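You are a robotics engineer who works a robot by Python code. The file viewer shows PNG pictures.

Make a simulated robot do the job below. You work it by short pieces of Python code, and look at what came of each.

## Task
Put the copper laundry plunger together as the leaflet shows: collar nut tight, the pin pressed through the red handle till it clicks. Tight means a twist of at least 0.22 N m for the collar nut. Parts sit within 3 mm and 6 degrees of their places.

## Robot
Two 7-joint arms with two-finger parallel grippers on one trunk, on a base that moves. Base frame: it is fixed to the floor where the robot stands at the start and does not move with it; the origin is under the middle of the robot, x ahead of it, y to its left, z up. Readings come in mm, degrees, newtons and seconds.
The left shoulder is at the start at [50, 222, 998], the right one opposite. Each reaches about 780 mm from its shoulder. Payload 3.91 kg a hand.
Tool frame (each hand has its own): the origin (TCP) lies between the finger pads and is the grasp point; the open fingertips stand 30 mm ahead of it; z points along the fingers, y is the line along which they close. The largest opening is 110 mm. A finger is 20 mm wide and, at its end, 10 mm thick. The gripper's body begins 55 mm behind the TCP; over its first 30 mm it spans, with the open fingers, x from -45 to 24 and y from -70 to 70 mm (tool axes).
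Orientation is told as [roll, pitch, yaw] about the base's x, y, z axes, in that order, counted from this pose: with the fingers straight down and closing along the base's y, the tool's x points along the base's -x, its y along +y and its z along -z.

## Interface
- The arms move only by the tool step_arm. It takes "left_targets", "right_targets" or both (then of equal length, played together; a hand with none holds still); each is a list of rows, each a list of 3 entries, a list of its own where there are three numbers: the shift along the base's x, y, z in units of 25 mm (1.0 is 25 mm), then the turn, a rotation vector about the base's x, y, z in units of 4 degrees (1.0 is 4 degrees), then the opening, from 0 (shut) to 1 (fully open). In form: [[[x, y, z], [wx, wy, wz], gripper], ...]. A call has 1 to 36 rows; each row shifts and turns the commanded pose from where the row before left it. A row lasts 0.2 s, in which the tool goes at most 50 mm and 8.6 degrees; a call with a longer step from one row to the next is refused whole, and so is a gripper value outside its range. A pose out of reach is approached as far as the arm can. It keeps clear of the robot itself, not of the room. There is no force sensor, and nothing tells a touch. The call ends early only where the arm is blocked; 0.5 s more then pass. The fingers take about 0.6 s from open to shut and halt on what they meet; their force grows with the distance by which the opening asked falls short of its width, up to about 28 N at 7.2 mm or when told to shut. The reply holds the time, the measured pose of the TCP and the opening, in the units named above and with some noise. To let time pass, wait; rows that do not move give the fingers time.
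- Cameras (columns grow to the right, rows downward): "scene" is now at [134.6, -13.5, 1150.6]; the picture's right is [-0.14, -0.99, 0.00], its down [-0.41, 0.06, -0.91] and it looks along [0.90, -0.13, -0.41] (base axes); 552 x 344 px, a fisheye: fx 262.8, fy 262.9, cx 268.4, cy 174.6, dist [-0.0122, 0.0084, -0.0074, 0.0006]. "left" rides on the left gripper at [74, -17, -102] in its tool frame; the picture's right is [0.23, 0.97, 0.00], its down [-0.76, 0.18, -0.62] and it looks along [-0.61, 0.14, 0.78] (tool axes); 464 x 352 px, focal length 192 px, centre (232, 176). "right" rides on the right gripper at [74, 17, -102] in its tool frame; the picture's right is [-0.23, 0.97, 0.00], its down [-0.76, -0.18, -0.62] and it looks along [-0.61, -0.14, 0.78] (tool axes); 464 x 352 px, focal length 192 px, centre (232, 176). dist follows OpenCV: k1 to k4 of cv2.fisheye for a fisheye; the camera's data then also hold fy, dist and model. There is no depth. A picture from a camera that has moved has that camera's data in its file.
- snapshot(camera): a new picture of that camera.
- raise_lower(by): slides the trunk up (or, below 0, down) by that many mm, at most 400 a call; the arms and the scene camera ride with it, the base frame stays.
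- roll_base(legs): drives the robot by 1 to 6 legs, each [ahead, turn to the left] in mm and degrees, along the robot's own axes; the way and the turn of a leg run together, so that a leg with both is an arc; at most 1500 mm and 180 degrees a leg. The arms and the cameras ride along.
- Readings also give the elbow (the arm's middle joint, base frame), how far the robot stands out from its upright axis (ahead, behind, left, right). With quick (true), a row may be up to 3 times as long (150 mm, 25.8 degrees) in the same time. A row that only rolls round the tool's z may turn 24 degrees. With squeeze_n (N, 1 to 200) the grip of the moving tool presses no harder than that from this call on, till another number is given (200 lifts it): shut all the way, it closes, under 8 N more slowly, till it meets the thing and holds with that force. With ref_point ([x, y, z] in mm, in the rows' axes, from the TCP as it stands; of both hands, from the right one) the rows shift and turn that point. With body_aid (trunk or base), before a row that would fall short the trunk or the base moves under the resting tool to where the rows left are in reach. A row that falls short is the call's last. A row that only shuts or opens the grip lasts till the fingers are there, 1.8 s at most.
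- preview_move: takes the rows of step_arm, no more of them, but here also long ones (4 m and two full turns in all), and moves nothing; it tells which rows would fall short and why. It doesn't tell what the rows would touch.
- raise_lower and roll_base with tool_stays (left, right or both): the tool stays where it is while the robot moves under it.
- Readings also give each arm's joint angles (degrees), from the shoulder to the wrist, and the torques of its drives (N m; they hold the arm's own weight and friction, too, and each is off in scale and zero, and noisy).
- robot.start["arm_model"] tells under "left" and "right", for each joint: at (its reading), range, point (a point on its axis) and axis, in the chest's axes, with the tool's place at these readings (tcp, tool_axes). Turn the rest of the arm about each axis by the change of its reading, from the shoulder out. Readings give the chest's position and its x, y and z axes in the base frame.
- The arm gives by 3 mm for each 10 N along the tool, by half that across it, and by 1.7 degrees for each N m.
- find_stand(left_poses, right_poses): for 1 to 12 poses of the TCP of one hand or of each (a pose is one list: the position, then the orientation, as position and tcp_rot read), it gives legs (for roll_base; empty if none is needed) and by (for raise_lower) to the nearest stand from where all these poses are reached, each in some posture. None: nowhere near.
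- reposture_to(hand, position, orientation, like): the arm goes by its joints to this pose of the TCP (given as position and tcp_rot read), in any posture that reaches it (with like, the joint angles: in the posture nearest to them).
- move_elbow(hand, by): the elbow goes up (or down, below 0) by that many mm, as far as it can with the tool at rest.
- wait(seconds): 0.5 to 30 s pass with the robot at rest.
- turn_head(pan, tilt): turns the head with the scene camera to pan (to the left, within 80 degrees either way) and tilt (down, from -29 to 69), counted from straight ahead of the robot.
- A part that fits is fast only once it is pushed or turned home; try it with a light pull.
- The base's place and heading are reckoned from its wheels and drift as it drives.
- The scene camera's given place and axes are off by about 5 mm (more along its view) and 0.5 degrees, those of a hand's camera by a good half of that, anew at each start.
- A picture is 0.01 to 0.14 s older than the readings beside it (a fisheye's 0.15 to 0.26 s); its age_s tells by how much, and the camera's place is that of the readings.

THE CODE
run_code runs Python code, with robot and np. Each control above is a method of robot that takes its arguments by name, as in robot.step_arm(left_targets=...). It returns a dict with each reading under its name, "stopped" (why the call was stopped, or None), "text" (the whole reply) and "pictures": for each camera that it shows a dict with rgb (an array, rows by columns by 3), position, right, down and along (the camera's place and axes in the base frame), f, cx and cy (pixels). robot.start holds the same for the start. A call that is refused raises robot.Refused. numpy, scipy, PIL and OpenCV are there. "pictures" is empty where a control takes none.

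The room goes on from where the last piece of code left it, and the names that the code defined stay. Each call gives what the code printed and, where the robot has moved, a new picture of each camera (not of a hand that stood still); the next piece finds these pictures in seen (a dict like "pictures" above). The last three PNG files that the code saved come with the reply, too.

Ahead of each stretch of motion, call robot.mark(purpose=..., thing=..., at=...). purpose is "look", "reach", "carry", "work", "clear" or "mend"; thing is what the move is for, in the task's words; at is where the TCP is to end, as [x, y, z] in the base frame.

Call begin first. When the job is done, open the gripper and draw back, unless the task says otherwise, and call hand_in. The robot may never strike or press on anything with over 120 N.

Request:
begin()

```text
The code runs in /workdir/runs/start0.
time: 0.0
left_position: [400.4, 55.9, 1196.7]
left_tcp_rot: [-0.1, 0.1, 0.1]
left_opening: 110.0
left_joint angles: [148.6, 4.7, -115.0, 50.0, -33.7, 115.2, -134.9]
left_joint torques: [9.14, 2.22, 2.19, -3.79, 0.01, 0.0, 0.03]
left_elbow: [215.1, 228.3, 1248.0]
right_position: [355.0, -192.2, 1153.1]
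right_tcp_rot: [0.1, 0.1, -0.2]
right_opening: 109.8
right_joint angles: [147.9, 36.7, -104.2, 84.2, -44.9, 115.2, -127.7]
right_joint torques: [8.44, -1.85, 4.05, -4.06, 0.01, 0.01, 0.02]
right_elbow: [187.1, -384.1, 1207.4]
trunk travel left (down, up): [-240.0, 243.0]
robot x, y, heading: [2.7, 1.6, -0.1]
stands out: [448.0, 293.0, 302.0, 454.0]
chest position: [-0.0, -0.4, 997.6]
chest axes: [[1.0, 0.0, 0.0], [0.0, 1.0, 0.0], [0.0, 0.0, 1.0]]
head pan, tilt: [-8.1, 24.4]
at 0 s; pictures: scene, right, left
```

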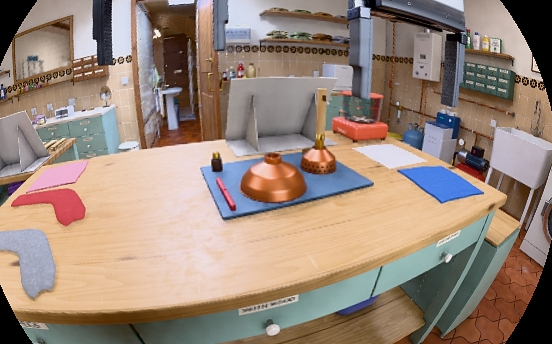

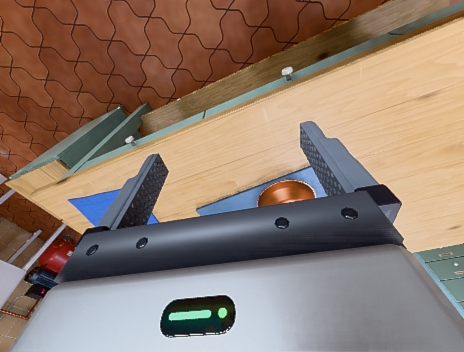

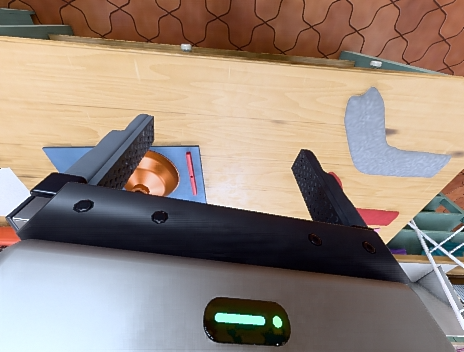

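```python
from PIL import Image
import json
s=robot.start
print(s.keys())
for k,v in s['pictures'].items():
    print(k,{a:(b if a!='rgb' else b.shape) for a,b in v.items()})
print(s['arm_model'])
def up(rgb,name,box=None,z=3):
    im=Image.fromarray(rgb)
    if box: im=im.crop(box)
    im=im.resize((int(im.width*z),int(im.height*z)),Image.LANCZOS); im.save(name)
up(s['pictures']['scene']['rgb'],'a.png',(180,60,400,230),5)
up(s['pictures']['scene']['rgb'],'b.png',None,2.5)
```

```text
dict_keys(['stopped', 'text', 'time', 'left_position', 'left_tcp_rot', 'left_opening', 'left_joint angles', 'left_joint torques', 'left_elbow', 'right_position', 'right_tcp_rot', 'right_opening', 'right_joint angles', 'right_joint torques', 'right_elbow', 'trunk travel left (down, up)', 'robot x, y, heading', 'stands out', 'chest position', 'chest axes', 'head pan, tilt', 'pictures', 'arm_model'])
scene {'position': array([ 134.6,  -13.5, 1150.6]), 'right': array([-0.1417, -0.9899,  0.    ]), 'down': array([-0.4083,  0.0584, -0.911 ]), 'along': array([ 0.9018, -0.1291, -0.4125]), 'f': 262.8, 'cx': 268.4, 'cy': 174.6, 'fy': 262.9, 'dist': array([-0.0122,  0.0084, -0.0074,  0.0006]), 'model': 'fisheye', 'age_s': 0.188, 'rgb': (344, 552, 3)}
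right {'position': array([ 280.9, -175.4, 1256.3]), 'right': array([0.2303, 0.9731, 0.0016]), 'down': array([ 0.7625, -0.1814,  0.6211]), 'along': array([ 0.6047, -0.1418, -0.7837]), 'f': 192.5, 'cx': 232.0, 'cy': 176.0, 'age_s': 0.025, 'rgb': (352, 464, 3)}
left {'position': array([ 326.5,   38.8, 1298.2]), 'right': array([-0.228 ,  0.9737, -0.0014]), 'down': array([0.7604, 0.1789, 0.6243]), 'along': array([ 0.608 ,  0.1412, -0.7812]), 'f': 192.5, 'cx': 232.0, 'cy': 176.0, 'age_s': 0.021, 'rgb': (352, 464, 3)}
{'left': {'at': [148.59, 4.67, -114.99, 49.99, -33.67, 115.16, -134.89], 'range': [[-66.0, 170.0], [-23.0, 147.0], [-147.0, 147.0], [2.0, 144.0], [-164.0, 164.0], [-115.0, 115.0], [-172.0, 172.0]], 'point': [[50.0, 157.8, 0.0], [50.0, 222.2, 0.0], [96.4, 229.5, 75.9], [212.6, 228.4, 250.0], [274.3, 182.3, 304.3], [399.6, 57.0, 387.8], [399.6, 57.0, 332.8]], 'axis': [[0.0, -1.0, 0.0], [-0.8534, 0.0, 0.5212], [-0.5195, -0.0814, -0.8506], [0.7556, 0.4211, -0.5018], [-0.6396, 0.6396, -0.4264], [0.7072, 0.707, -0.0003], [-0.0007, 0.0011, 1.0]], 'slides': [False, False, False, False, False, False, False], 'tcp': [399.7, 56.8, 197.8], 'tool_axes': [[-1.0, -0.0017, -0.0007], [-0.0017, 1.0, -0.0012], [0.0007, -0.0011, -1.0]]}, 'right': {'at': [147.87, 36.65, -104.23, 84.22, -44.88, 115.16, -127.75], 'range': [[-66.0, 170.0], [-23.0, 147.0], [-147.0, 147.0], [2.0, 144.0], [-164.0, 164.0], [-115.0, 115.0], [-172.0, 172.0]], 'point': [[50.0, -157.8, 0.0], [50.0, -222.2, 0.0], [88.1, -275.5, 60.7], [187.3, -384.4, 209.4], [246.0, -332.0, 261.4], [354.9, -192.3, 344.9], [354.9, -192.2, 289.9]], 'axis': [[0.0, -1.0, 0.0], [0.8469, 0.0, -0.5318], [0.4266, -0.597, 0.6794], [-0.7428, 0.1972, 0.6398], [0.5563, 0.7135, 0.426], [-0.7892, 0.6141, 0.0019], [-0.001, 0.0019, -1.0]], 'slides':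 [False, False, False, False, False, False, False], 'tcp': [354.8, -192.0, 154.9], 'tool_axes': [[-1.0, 0.0025, 0.001], [0.0025, 1.0, 0.0018], [-0.001, 0.0019, -1.0]]}}
at 0 s; pictures: a.png, b.png
```

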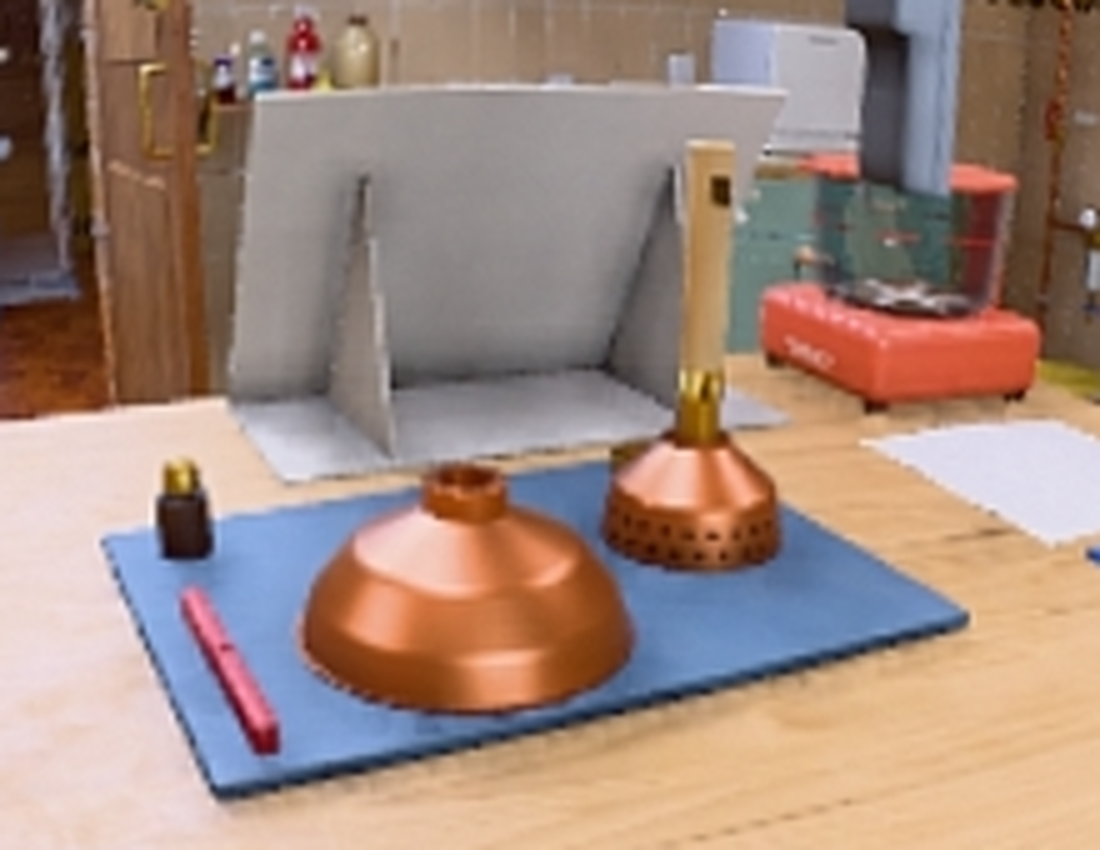

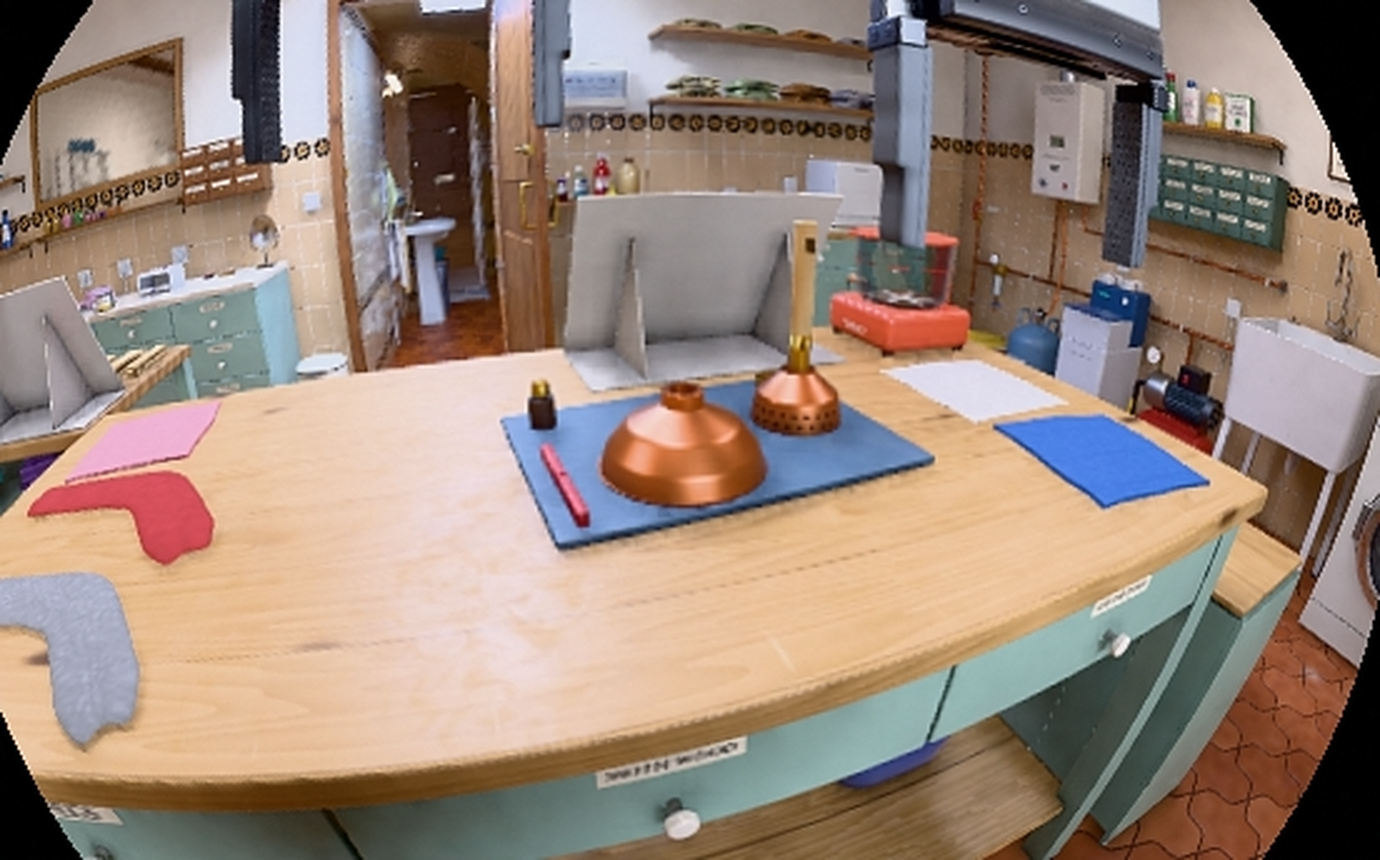

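```python
import cv2
from scipy.spatial.transform import Rotation as Rot
def ray(c,u,v):
    if c.get('model')=='fisheye':
        x=(u-c['cx'])/c['f']; y=(v-c['cy'])/c['fy']
        td=np.hypot(x,y); th=td; k=c['dist']
        for _ in range(20):
            th=td/(1+k[0]*th**2+k[1]*th**4+k[2]*th**6+k[3]*th**8)
        s_=np.sin(th)/td if td>1e-9 else 1
        d=np.array([x*s_,y*s_,np.cos(th)])
    else:
        d=np.array([(u-c['cx'])/c['f'],(v-c['cy'])/c['f'],1.0])
    D=d[0]*np.array(c['right'])+d[1]*np.array(c['down'])+d[2]*np.array(c['along'])
    return np.array(c['position'],float),D/np.linalg.norm(D)
def proj(c,P):
    P=np.asarray(P,float)
    q=P-np.array(c['position'])
    x=q@np.array(c['right']);y=q@np.array(c['down']);z=q@np.array(c['along'])
    if c.get('model')=='fisheye':
        r=np.hypot(x,y); th=np.arctan2(r,z);k=c['dist']
        td=th*(1+k[0]*th**2+k[1]*th**4+k[2]*th**6+k[3]*th**8)
        return np.stack([c['cx']+c['f']*td*x/r,c['cy']+c['fy']*td*y/r],-1)
    return np.stack([c['cx']+c['f']*x/z,c['cy']+c['f']*y/z],-1)
def onz(c,u,v,z):
    o,d=ray(c,u,v); return o+d*(z-o[2])/d[2]
def tri(obs):
    A=np.zeros((3,3));b=np.zeros(3)
    for c,u,v in obs:
        o,d=ray(c,u,v);M=np.eye(3)-np.outer(d,d);A+=M;b+=M@o
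    P=np.linalg.solve(A,b)
    return P,[np.round(proj(c,P)-[u,v],1) for c,u,v in obs]
np.set_printoptions(precision=1,suppress=True)
P0=s['pictures']
up(P0['left']['rgb'],'a.png',(20,110,240,230),6)
up(P0['right']['rgb'],'b.png',(170,140,350,240),6)
up(P0['scene']['rgb'],'c.png',(0,90,140,210),7)
```

```text
at 0 s; pictures: a.png, b.png, c.png
```

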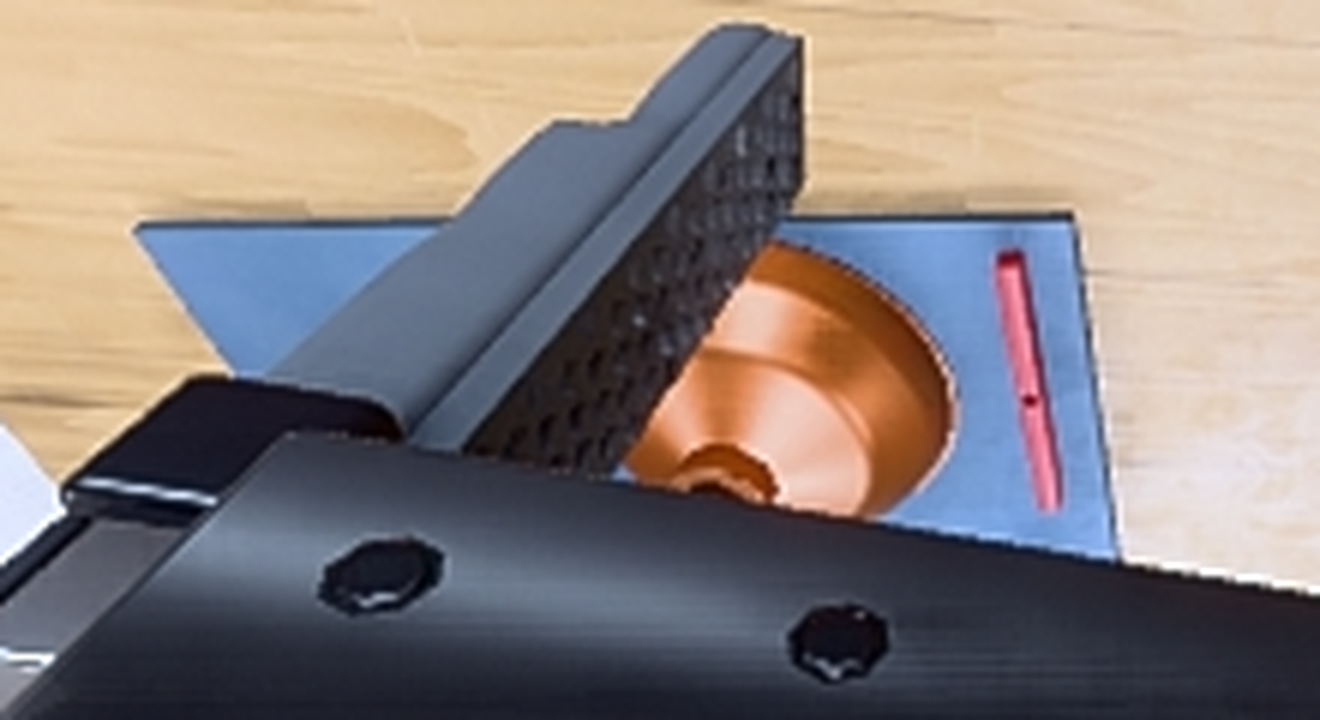

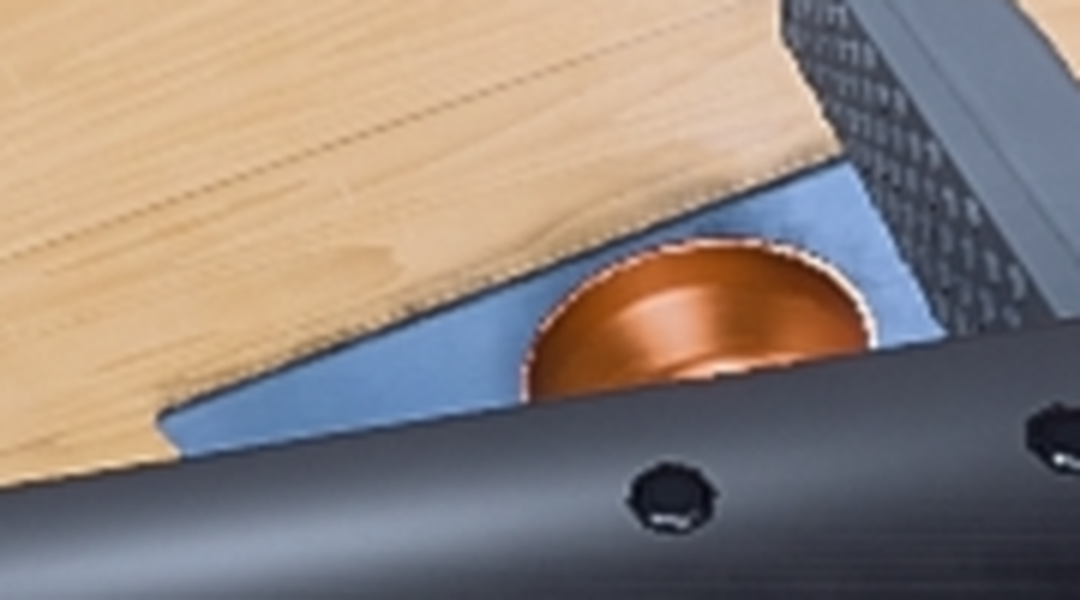

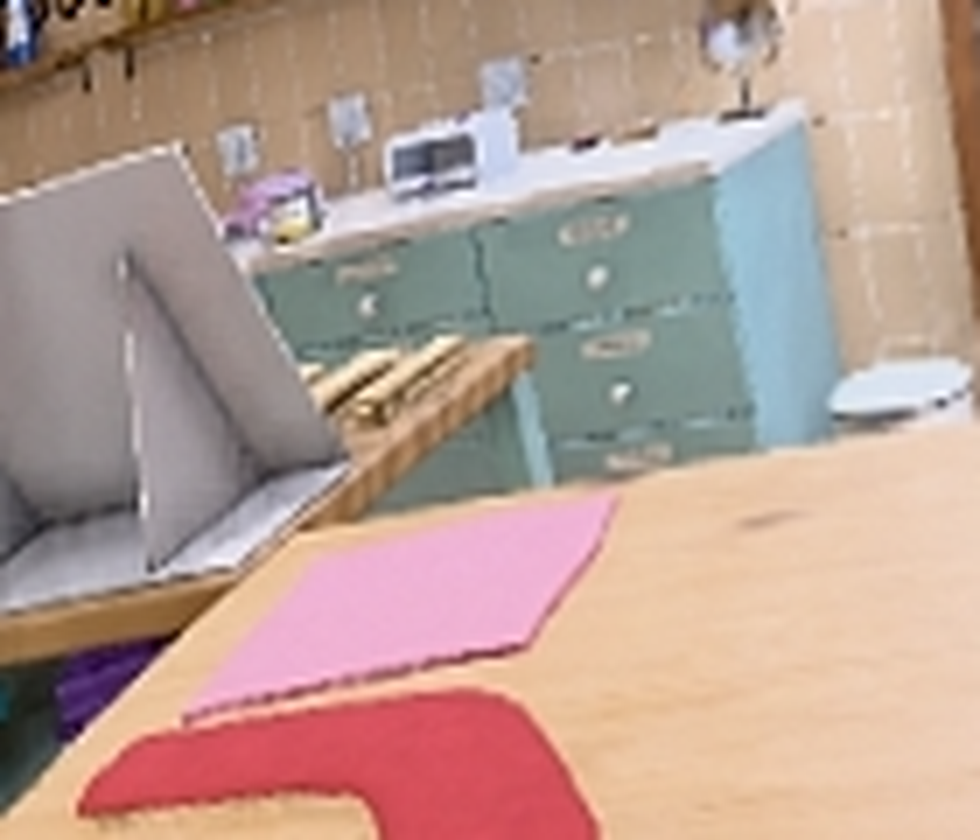

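```python
S,L,R_=P0['scene'],P0['left'],P0['right']
def cv(x0,y0,z,x,y): return (x0+x/z-0.5,y0+y/z-0.5)
a=tri([(S,*cv(180,60,5,217,787)),(L,*cv(20,110,6,1074,221))]);print(a)
b=tri([(S,*cv(180,60,5,968,614)),(L,*cv(20,110,6,136,232)),(R_,*cv(170,140,6,158,421))]);print(b)
print(tri([(S,*cv(180,60,5,228,648)),(L,*cv(20,110,6,1031,400))]))
Z=(a[0][2]+b[0][2])/2
for n,p in dict(matFL=(102,540),bellL=(299,630),bellR=(636,630),bellF=(470,712),innerF=(690,568),pinbase=(186,558),handleN=(266,750),handleF=(195,610),standFL=(286,482),standBL=(230,405),standFR=(788,419)).items():
    print(n,onz(S,*cv(180,60,5,*p),Z))
for n,p in dict(tFL=(0,775),tF=(700,735),tFR=(1267,492),tBR=(975,343),tB=(400,368),tBL=(110,412),stand2=(120,400),stand2b=(0,440)).items():
    print(n,onz(S,*cv(0,0,2.5,*p),Z-5))
```

```text
(array([597.3,  13.2, 849. ]), [array([ 1.4, -0.4]), array([ 1.2, -0.1])])
(array([ 694.2, -386.3,  854.8]), [array([ 1.7, -0.6]), array([2.2, 0.2]), array([0.3, 0. ])])
(array([687.7,   6.9, 867.7]), [array([ 1.5, -0.5]), array([ 1.3, -0.1])])
matFL [868.   89.5 851.9]
bellL [731.8 -24.5 851.9]
bellR [ 707.3 -193.9  851.9]
bellF [638.8 -97.3 851.9]
innerF [ 778.2 -245.8  851.9]
pinbase [832.9  36.9 851.9]
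handleN [618.4  -5.2 851.9]
handleF [762.6  29.5 851.9]
standFL [950.3 -24.7 851.9]
standBL [1134.3   14.3  851.9]
standFR [1041.8 -413.3  851.9]
tFL [306.3 430.3 846.9]
tF [381.5 -65.2 846.9]
tFR [ 525.3 -835.3  846.9]
tBR [1143.  -729.1  846.9]
tB [1127.4  283.6  846.9]
tBL [1043.7  840.8  846.9]
stand2 [1105.9  863.1  846.9]
stand2b [ 962.4 1106.4  846.9]
at 0 s; pictures: none, as the robot has not moved
```

```python
robot.mark(purpose="look",thing="leaflet",at=[400,56,1197])
r1=robot.turn_head(pan=58,tilt=24)
print(r1['text'])
H1=r1['pictures'].get('scene') or robot.snapshot(camera='scene')['pictures']['scene']
up(H1['rgb'],'a.png',None,2.5)
r2=robot.turn_head(pan=-62,tilt=28)
H2=r2['pictures'].get('scene') or robot.snapshot(camera='scene')['pictures']['scene']
up(H2['rgb'],'b.png',None,2.5)
```

```text
time: 1.8
left_position: [400.5, 55.9, 1196.7]
left_tcp_rot: [-0.1, 0.1, 0.1]
left_opening: 110.0
left_joint angles: [148.6, 4.7, -115.0, 50.0, -33.7, 115.2, -134.9]
left_joint torques: [8.81, 2.49, 2.36, -3.64, 0.01, -0.04, 0.01]
left_elbow: [215.1, 228.3, 1248.0]
right_position: [355.0, -192.1, 1153.1]
right_tcp_rot: [0.1, 0.1, -0.2]
right_opening: 109.8
right_joint angles: [147.9, 36.7, -104.2, 84.2, -44.9, 115.2, -127.7]
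right_joint torques: [8.88, -2.27, 3.8, -3.91, 0.05, -0.01, 0.06]
right_elbow: [187.1, -384.1, 1207.4]
trunk travel left (down, up): [-240.0, 243.0]
robot x, y, heading: [2.7, 1.6, -0.1]
stands out: [448.0, 293.0, 302.0, 454.0]
chest position: [-0.0, -0.4, 997.6]
chest axes: [[1.0, 0.0, 0.0], [0.0, 1.0, 0.0], [0.0, 0.0, 1.0]]
head pan, tilt: [57.9, 24.0]
at 4 s; pictures: scene, a.png, b.png
```

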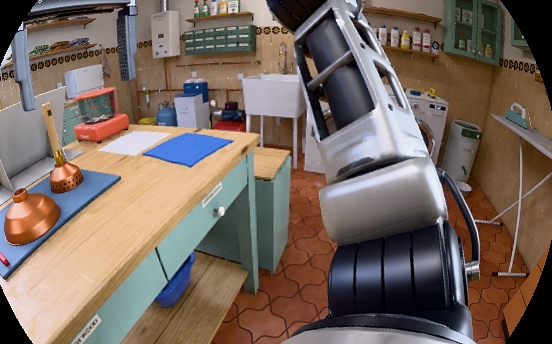

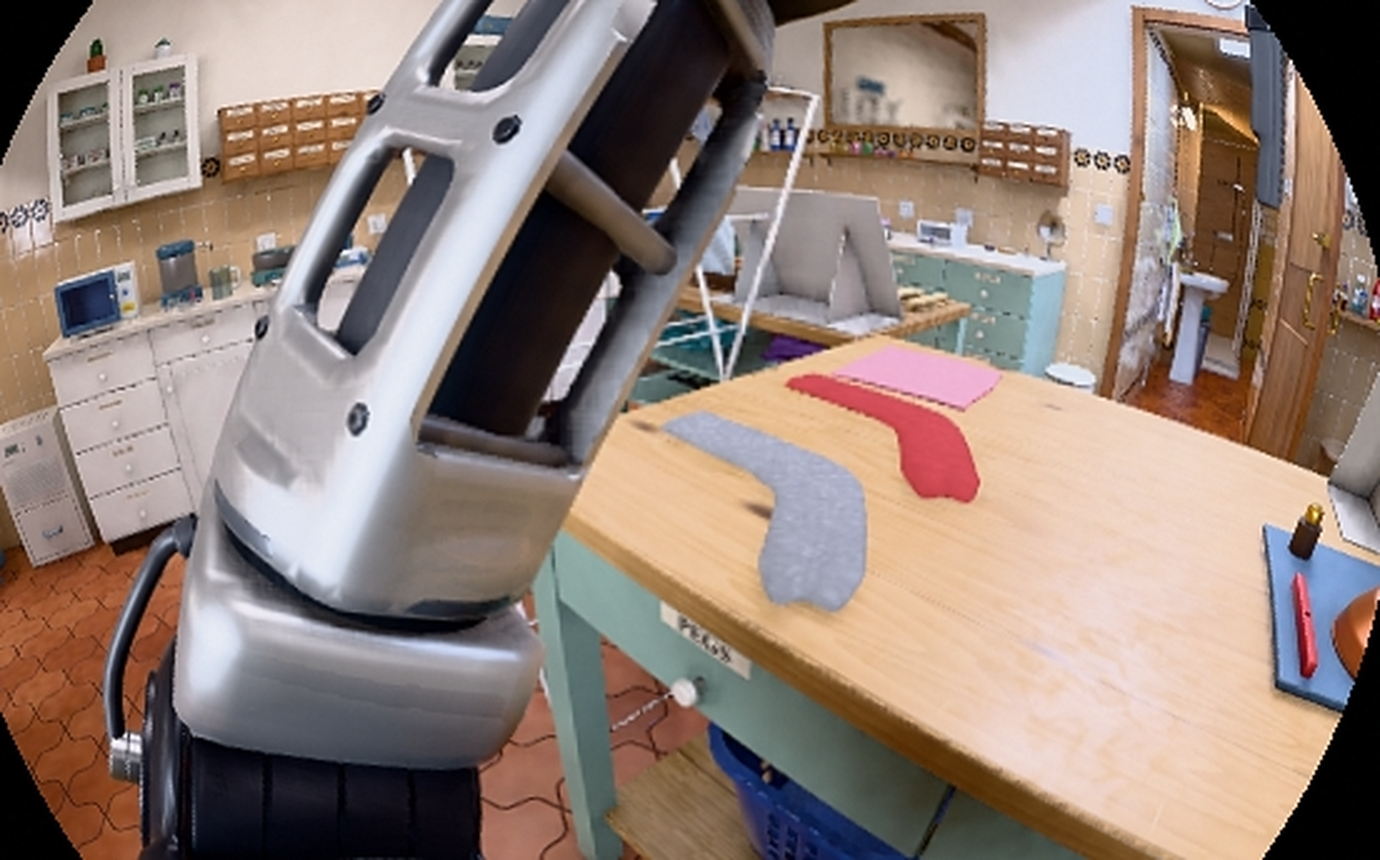

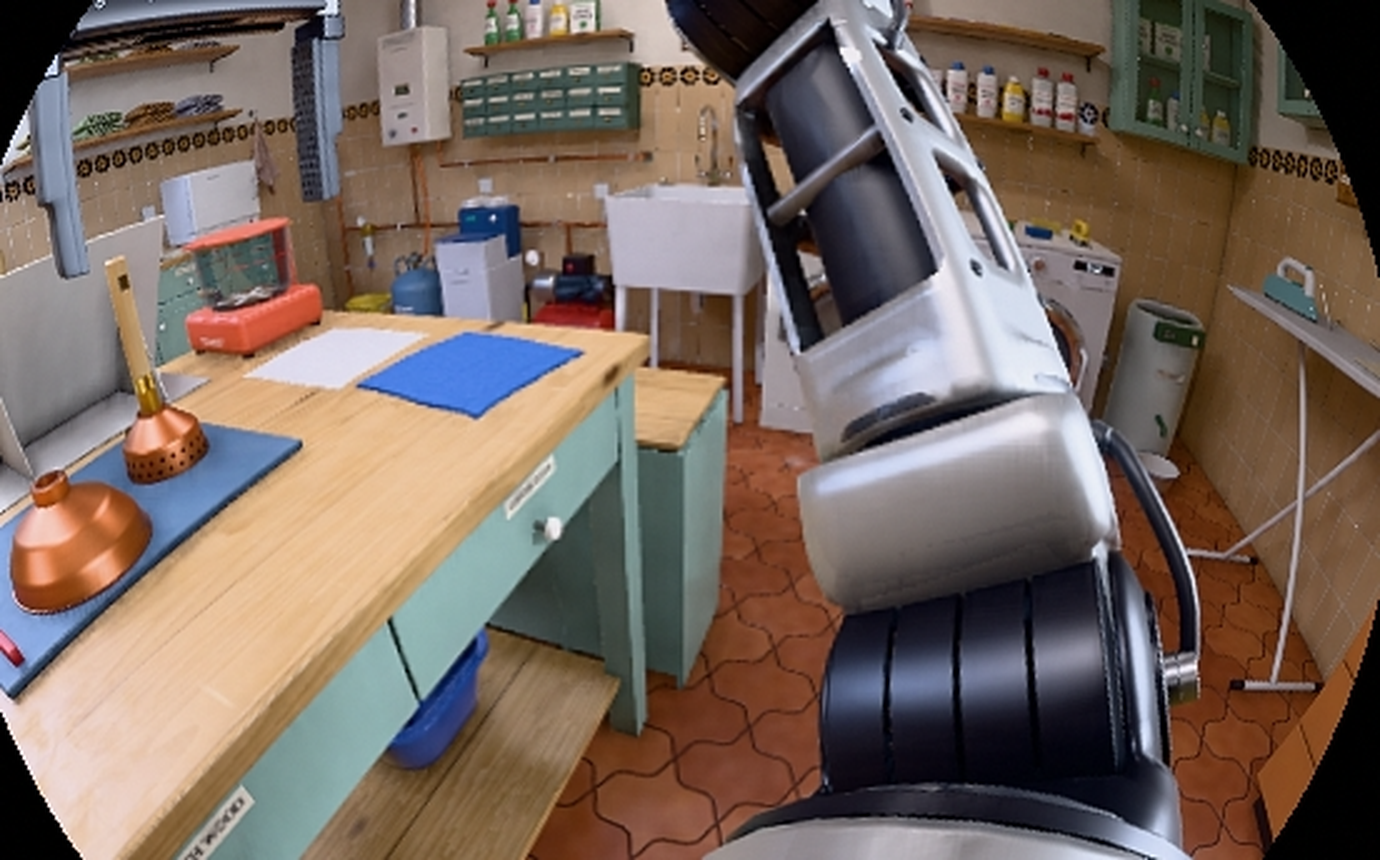

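```python
def f(c,n,p,z): print(n,onz(c,*cv(0,0,2.5,*p),z))
for n,p in dict(legFR=(640,735),sideN=(683,686),sideF=(720,600),sinkleg1=(738,420),sinkleg2=(655,385),wash1=(762,428),wash2=(812,432),bin=(1150,490),iron1=(1232,685),iron2=(1190,553),wallA=(1320,680),wallB=(1185,450),wallsink=(700,372),orange=(1260,820)).items(): f(H2,n,p,0)
for n,p in dict(tFR=(648,336),tBR=(325,312),tF=(400,570),tF2=(180,780)).items(): f(H2,n,p,845)
print()
for n,p in dict(tBL=(880,338),tL=(625,412),tF1=(570,510),tF2=(1000,790),tB=(1300,462),t2a=(970,305),t2b=(900,332),t2c=(680,290)).items(): f(H1,n,p,845)
for n,p in dict(cab=(100,545),cab2=(30,570),legFL=(600,860),rack=(610,730),rack2=(548,700),door=(1115,400),door2=(1250,440)).items(): f(H1,n,p,0)
up(H1['rgb'],'a.png',(220,20,440,180),6)
up(H2['rgb'],'b.png',(110,50,350,290),5)
```

```text
legFR [ 536.9 -787.4    0. ]
sideN [ 522.1 -953.8    0. ]
sideF [  572.5 -1258.5     0. ]
sinkleg1 [  943.8 -2241.8     0. ]
sinkleg2 [ 1402.  -2389.4     0. ]
wash1 [  834.5 -2222.      0. ]
wash2 [  650.2 -2283.      0. ]
bin [ -737.7 -2479.8     0. ]
iron1 [ -884.7 -1448.      0. ]
iron2 [ -842.7 -2079.5    -0. ]
wallA [-1273.2 -1548.1     0. ]
wallB [-1016.8 -2984.4     0. ]
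wallsink [ 1293.8 -2619.3     0. ]
orange [-915.1 -998.8    0. ]
tFR [ 523.2 -833.   845. ]
tBR [1149.6 -717.2  845. ]
tF [ 430.8 -300.5  845. ]
tF2 [403.2 -73.  845. ]

tBL [1025.   844.5  845. ]
tL [447.8 762.7 845. ]
tF1 [288.  574.4 845. ]
tF2 [352.3 146.8 845. ]
tB [1225.7   72.9  845. ]
t2a [1515.3  958.   845. ]
t2b [1101.  857.  845.]
t2c [ 934.1 1391.6  845. ]
cab [-1029.5  2593.1     0. ]
cab2 [-1394.8  2533.6     0. ]
legFL [313.1 691.3   0. ]
rack [492.9 984.7   0. ]
rack2 [ 409.2 1140.2    0. ]
door [4044.2 1319.4    0. ]
door2 [4352.7  421.6    0. ]
at 4 s; pictures: a.png, b.png
```

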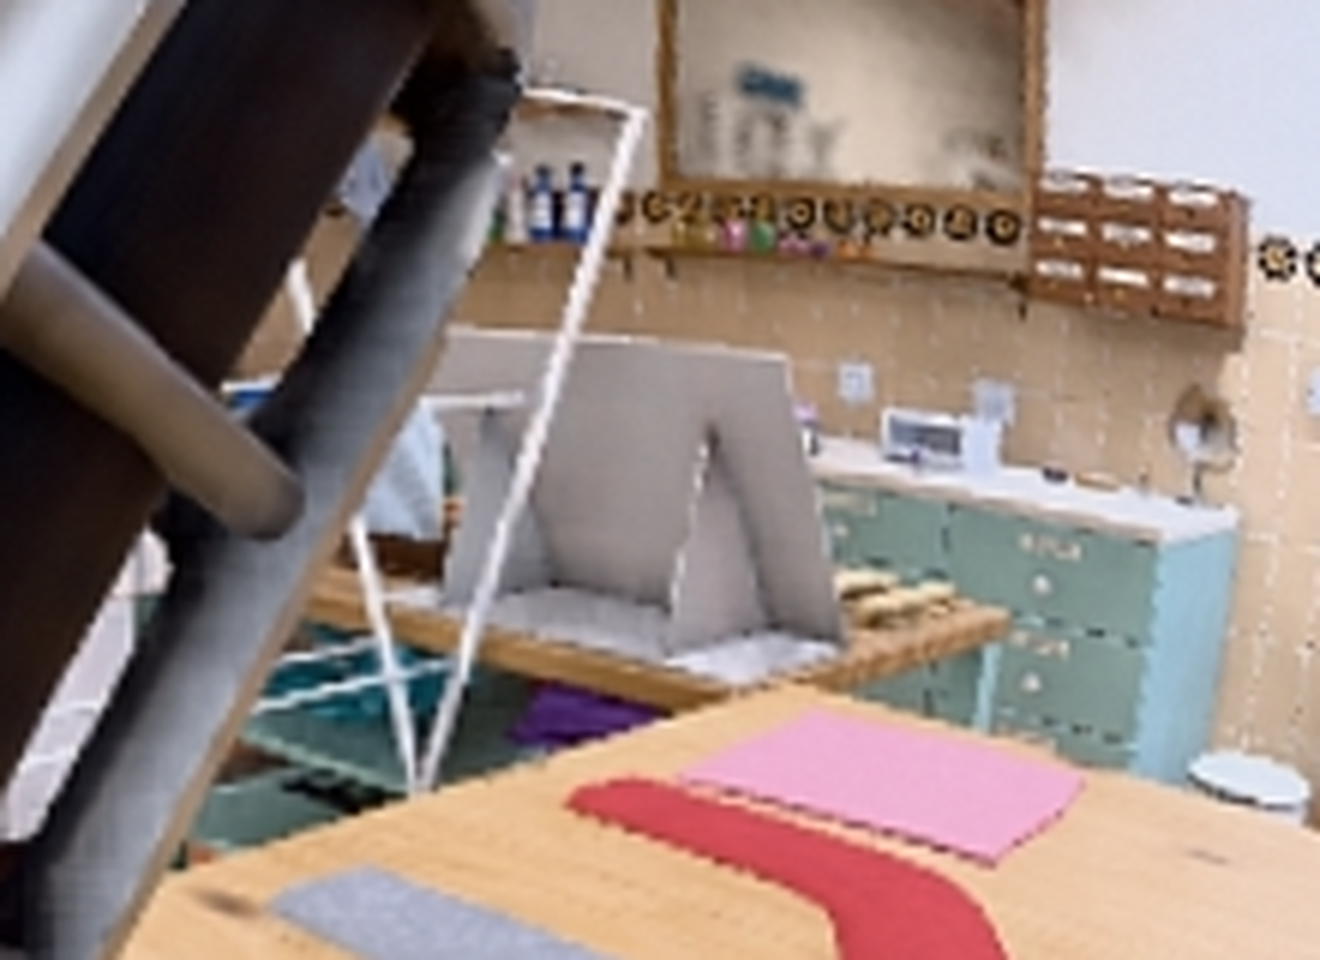

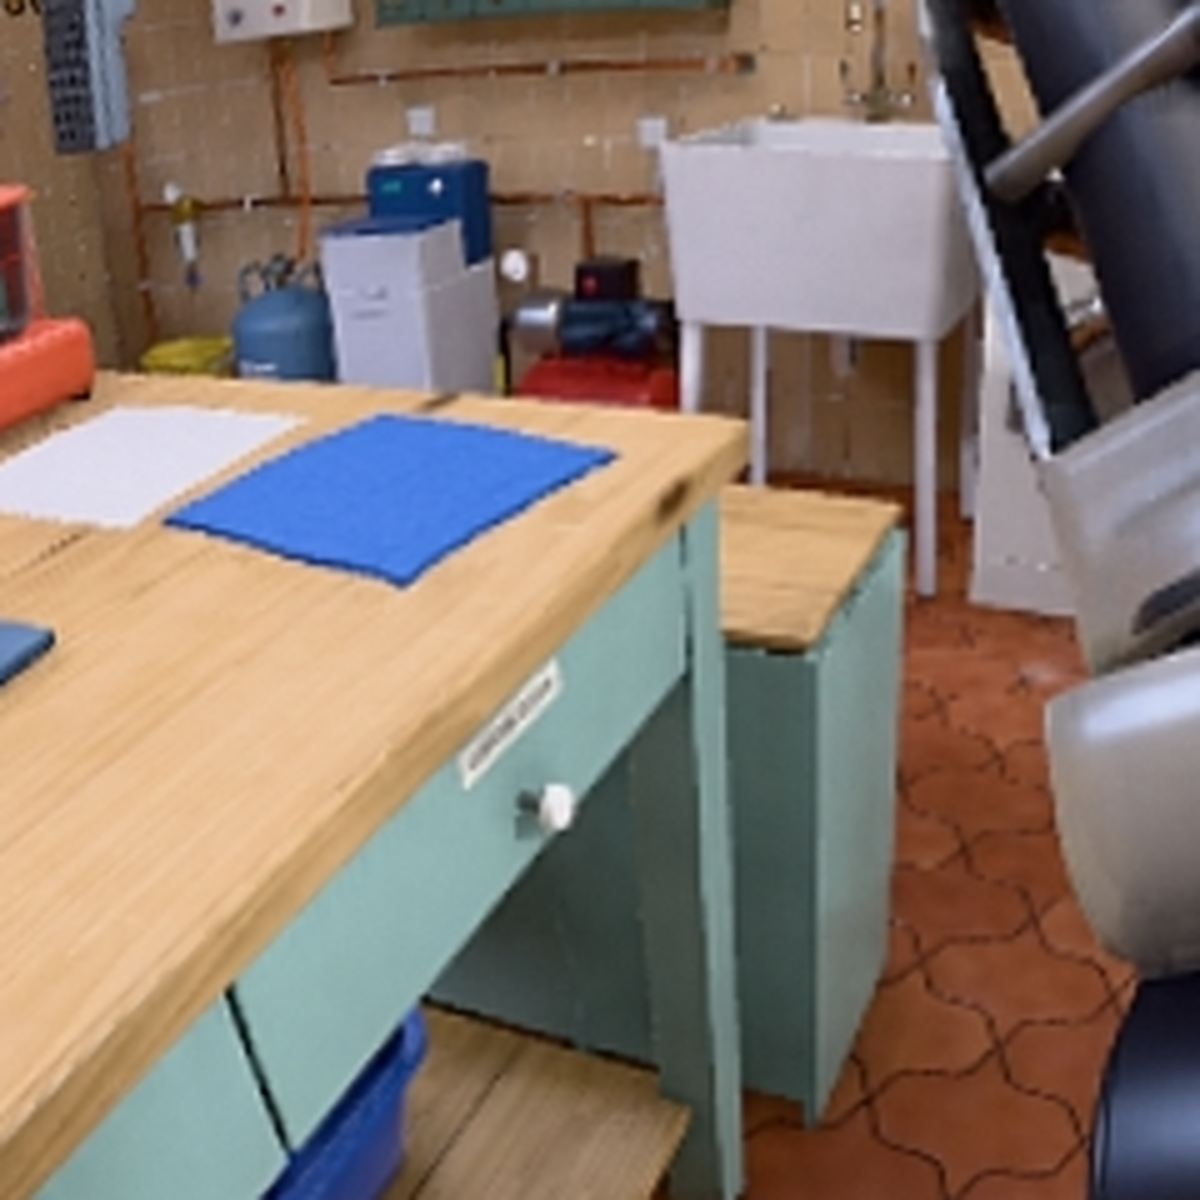

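```python
def brief(r):
    print('stopped',r['stopped'],'| t',r['time'],'| base',r['robot x, y, heading'])
    for h in('left','right'):
        print(h,r[h+'_position'],r[h+'_tcp_rot'],r[h+'_opening'],r[h+'_joint angles'])
def snap(c): return robot.snapshot(camera=c)['pictures'][c]
robot.mark(purpose="look",thing="leaflet",at=[160,-1600,1197])
r=robot.roll_base(legs=[[-200,-80.5],[1100,0]])
brief(r)
r=robot.turn_head(pan=22,tilt=32)
D1=snap('scene'); up(D1['rgb'],'a.png',None,2.5)
```

```text
stopped None | t 13.3 | base [54.5, -961.6, -80.7]
left [172.9, -1345.7, 1196.2] [-0.2, 0.0, -80.6] 110.0 [148.5, 4.7, -114.9, 50.0, -33.8, 115.2, -134.8]
right [-80.1, -1340.7, 1152.0] [0.1, 0.0, -80.9] 109.8 [147.8, 36.7, -104.1, 84.2, -44.9, 115.2, -127.7]
at 15 s; pictures: scene, right, left, a.png
```

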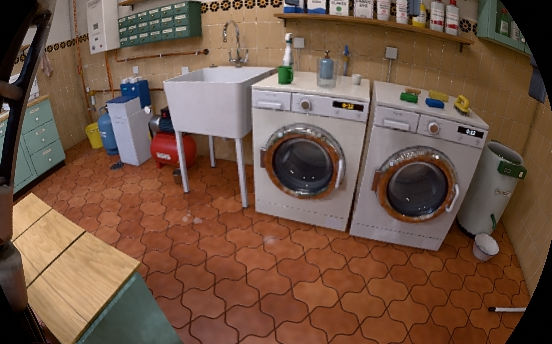

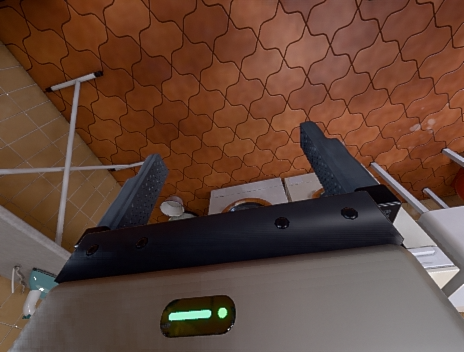

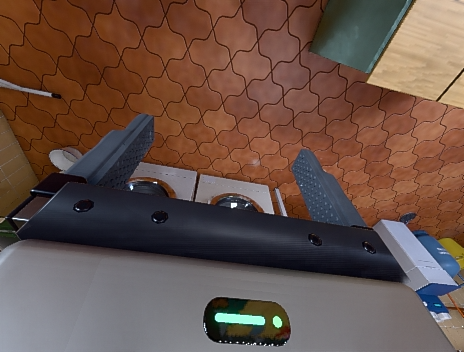

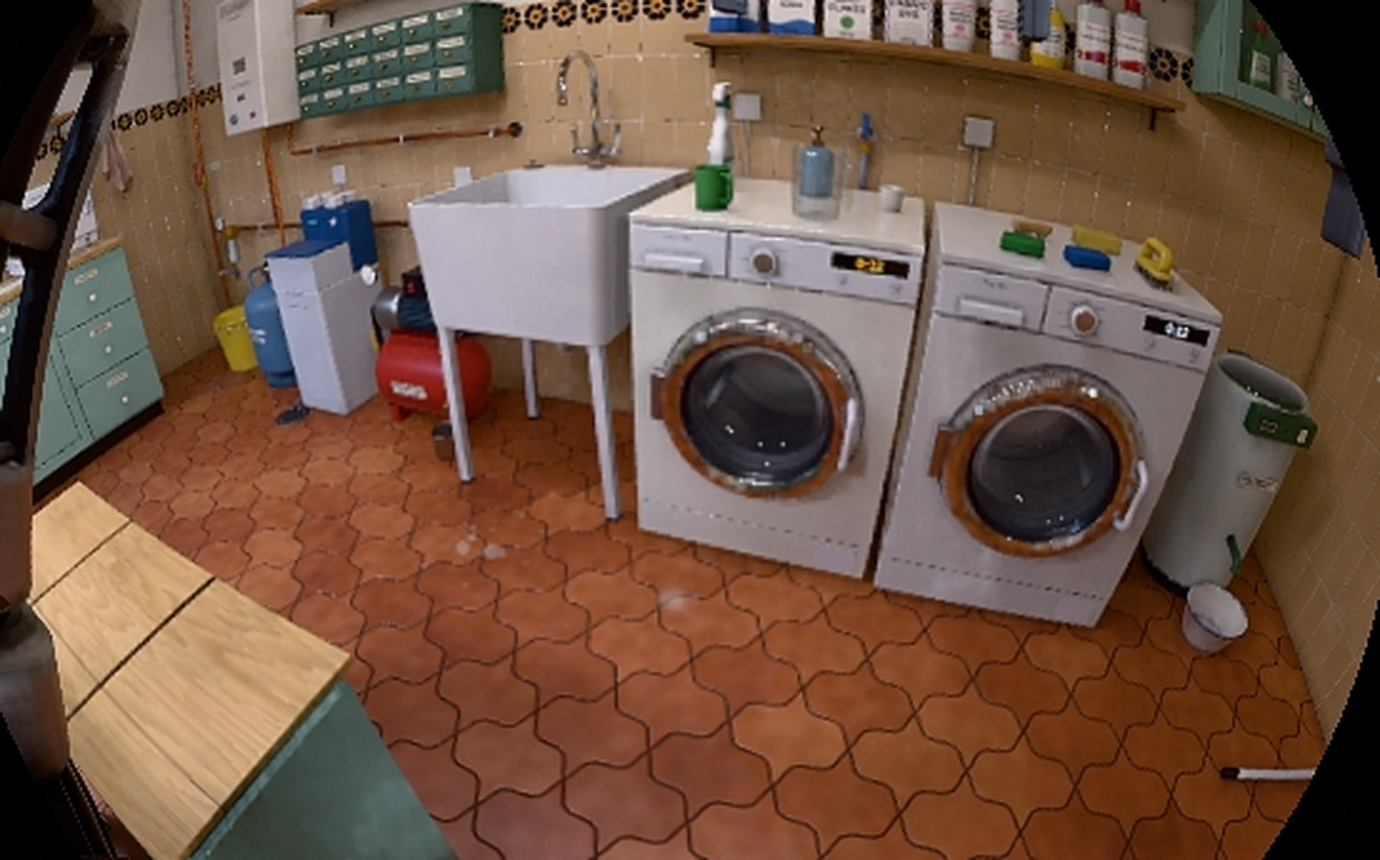

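```python
def room(P):
    a=np.radians(9.5); return np.array([P[0]*np.cos(a)+P[1]*np.sin(a),-P[0]*np.sin(a)+P[1]*np.cos(a)])
def f(c,n,p,z): P=onz(c,*cv(0,0,2.5,*p),z); print(n,P,'room',room(P))
t=tri([(D1,*cv(0,0,2.5,350,657)),(H2,*cv(0,0,2.5,724,378))]);print(t,room(t[0]))
zc=t[0][2]
for n,p in dict(c1=(350,657),c2=(80,482)).items(): f(D1,n,p,zc)
for n,p in dict(sinkL=(467,482),sinkR=(614,518),w1=(640,530),w2=(868,578),w3=(1095,627),soft=(345,415),soft2=(305,405),drain=(290,420),cab=(163,410),cab2=(35,500),red=(398,420)).items(): f(D1,n,p,0)
print(room([54.5,-961.6]))
```

```text
(array([  583.5, -1234. ,   627.8]), [array([1.8, 2.2]), array([-0.9, -1.1])]) [  371.8 -1313.4]
c1 [  593.6 -1235.6   627.8] room [  381.6 -1316.6]
c2 [ 1370.8 -1091.    627.8] room [ 1171.9 -1302.3]
sinkL [ 1454.8 -2095.7     0. ] room [ 1089. -2307.]
sinkR [  972.2 -2198.      0. ] room [  596.1 -2328.3]
w1 [  882.8 -2192.8     0. ] room [  508.8 -2308.4]
w2 [  281.7 -2322.1     0. ] room [ -105.5 -2336.8]
w3 [ -341.8 -2417.4     0. ] room [ -736.1 -2327.9]
soft [ 2204.7 -2131.2     0. ] room [ 1822.7 -2465.9]
soft2 [ 2450.8 -2082.8     0. ] room [ 2073.4 -2458.7]
drain [ 2397.1 -1976.1     0. ] room [ 2038.  -2344.7]
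cab [ 3166.9 -1636.8     0. ] room [ 2853.3 -2137. ]
cab2 [3033.9 -874.4    0. ] room [ 2847.9 -1363.2]
red [ 1971.6 -2223.8     0. ] room [ 1577.5 -2518.8]
[-105.  -957.4]
at 15 s; pictures: none, as the robot has not moved
```

```python
robot.mark(purpose="look",thing="leaflet",at=[1830,-630,1197])
r=robot.roll_base(legs=[[345,0],[785,90.2],[900,0],[785,90]])
brief(r)
D2=snap('scene'); up(D2['rgb'],'a.png',None,2.5)
print(room(r['robot x, y, heading']))
```

```text
stopped None | t 29.7 | base [2026.3, -1036.1, 94.7]
left [1934.8, -642.8, 1195.4] [0.0, 0.0, 94.8] 110.0 [148.5, 4.9, -114.7, 50.2, -33.9, 115.2, -134.7]
right [2187.2, -668.1, 1153.6] [0.1, 0.1, 94.6] 109.8 [147.7, 36.6, -103.9, 84.2, -45.0, 115.3, -127.6]
[ 1827.5 -1356.3]
at 30 s; pictures: scene, right, left, a.png
```

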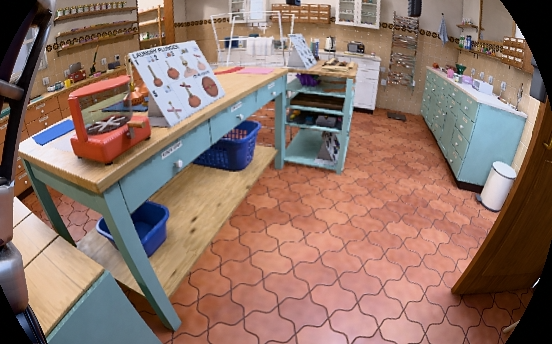

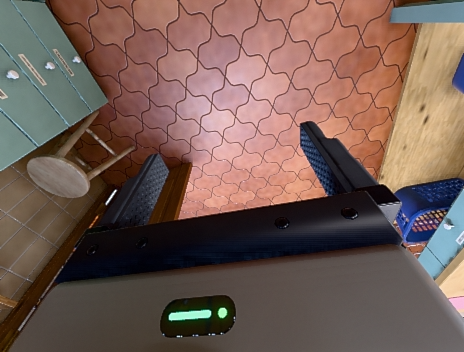

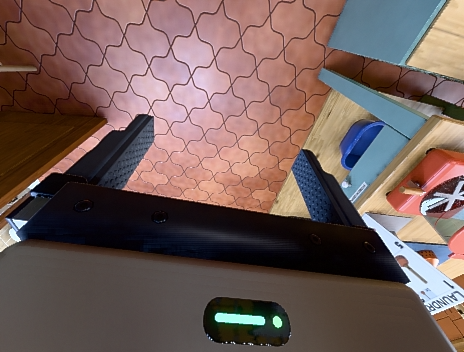

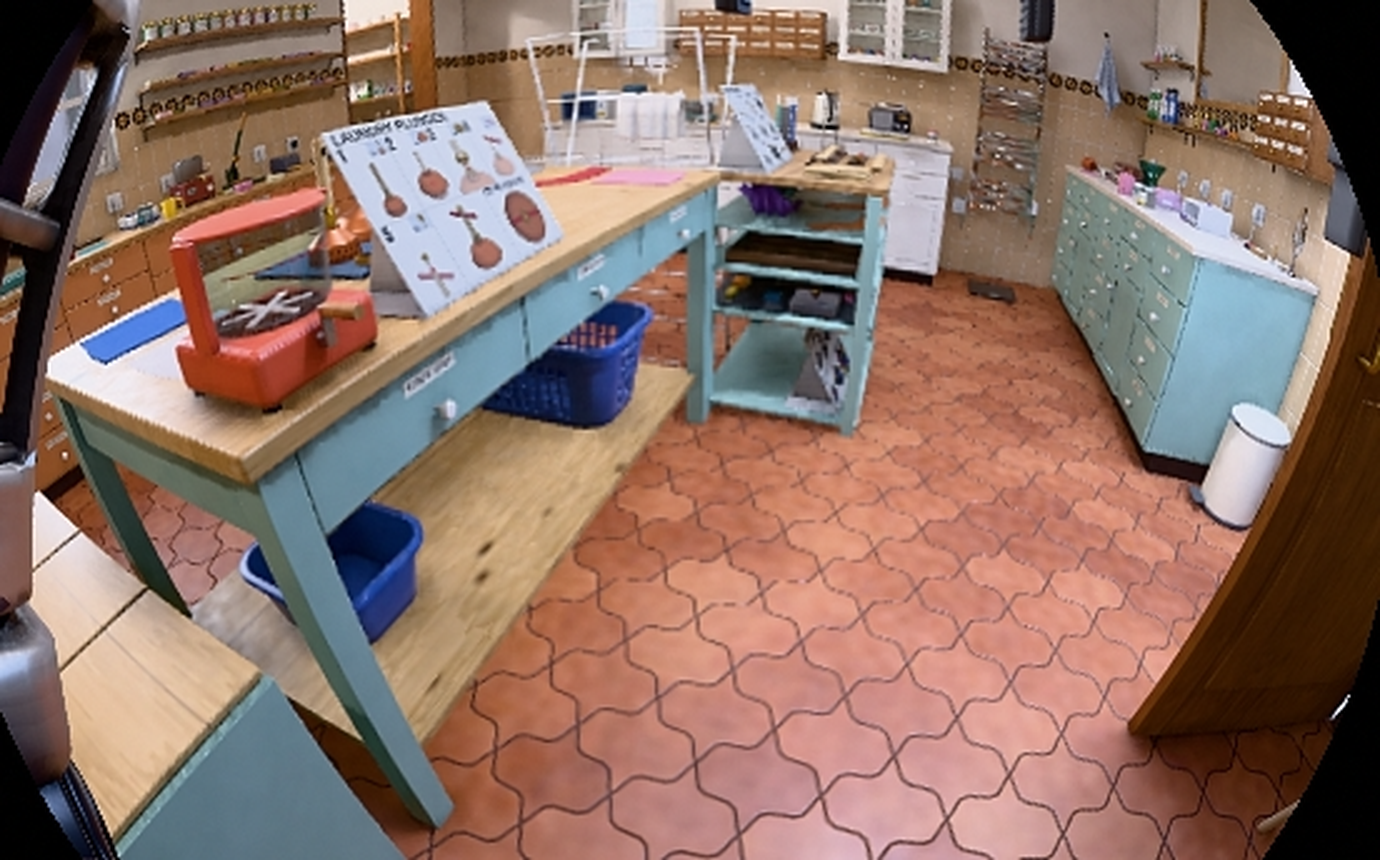

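```python
for n,p in dict(door=(1135,730),door2=(1335,715),leg=(440,825),leg2=(697,420),t2leg=(848,433)).items(): f(D2,n,p,0)
for n,p in dict(tcorner=(243,460),tfar=(718,173),lb1=(427,317),lb2=(562,240)).items(): f(D2,n,p,848)
for n,p in dict(c=(258,672)).items(): f(D2,n,p,zc)
up(D2['rgb'],'a.png',(120,30,240,135),9)
```

```text
door [2640.9   77.6    0. ] room [2617.5 -359.3]
door2 [3380.3  260.1    0. ] room [3376.9 -301.4]
leg [1382.7 -680.     0. ] room [1251.5 -898.9]
leg2 [1183.1  857.4    0. ] room [1308.4  650.4]
t2leg [1678.8 1012.4    0. ] room [1822.9  721.4]
tcorner [1433.1 -711.5  848. ] room [1296.  -938.3]
tfar [1250.9  821.5  848. ] room [1369.3  603.8]
lb1 [1354.  -377.2  848. ] room [1273.2 -595.5]
lb2 [1303.2    0.   848. ] room [1285.4 -215.1]
c [1430.1 -799.7  627.8] room [ 1278.5 -1024.7]
at 30 s; pictures: a.png
```

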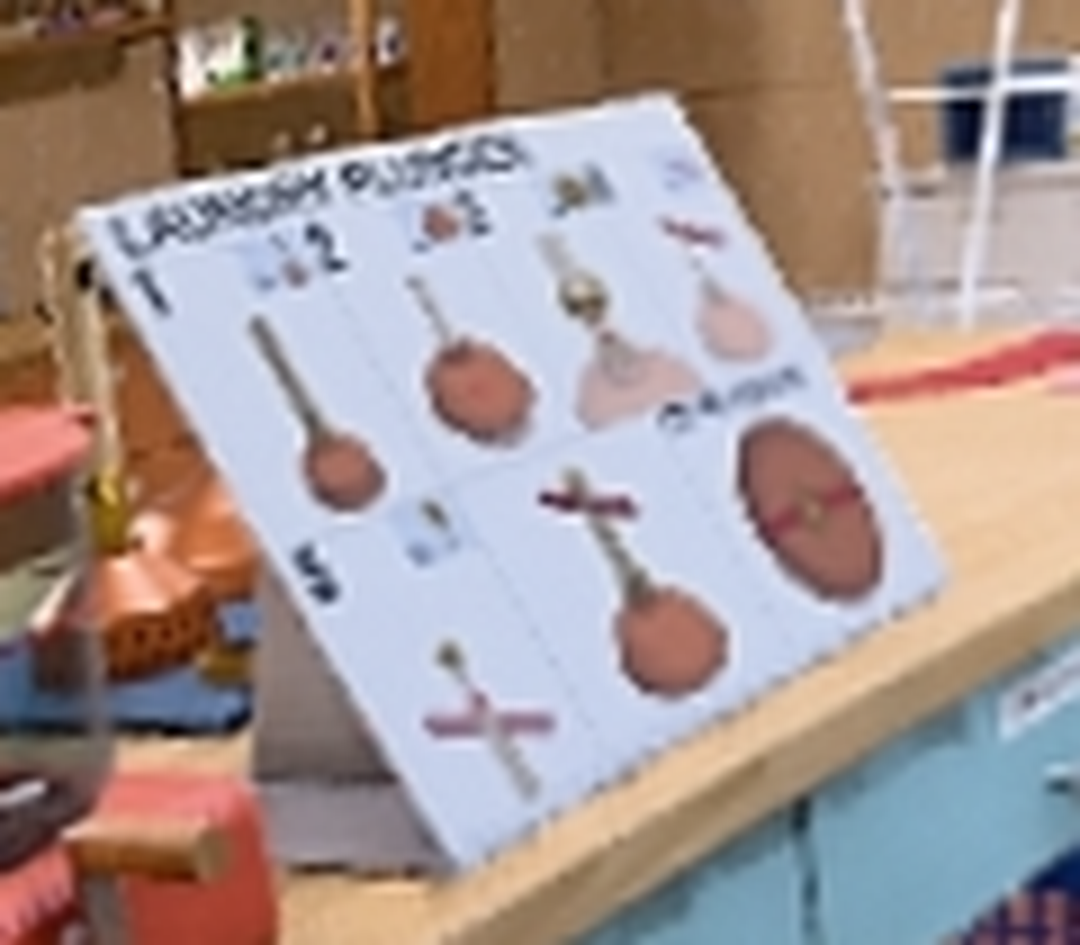

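```python
robot.mark(purpose="look",thing="leaflet",at=[1450,-50,1197])
r=robot.roll_base(legs=[[560,0],[300,57]])
brief(r)
D3=r['pictures'].get('scene') or snap('scene')
ims=[snap('scene')['rgb'].astype(float) for _ in range(8)]
A=np.clip(np.mean(ims,0),0,255).astype(np.uint8)
up(A,'a.png',None,2.5)
print(room(r['robot x, y, heading']))
```

```text
stopped None | t 35.6 | base [1821.8, -253.9, 150.3]
left [1447.0, -106.1, 1196.4] [0.0, 0.0, 150.5] 110.0 [148.4, 4.7, -114.6, 50.0, -34.0, 115.3, -134.7]
right [1608.7, 88.1, 1152.9] [0.2, 0.1, 150.2] 109.8 [147.7, 36.7, -103.8, 84.3, -45.0, 115.3, -127.5]
[1754.9 -551.1]
at 36 s; pictures: scene, right, left, a.png
```

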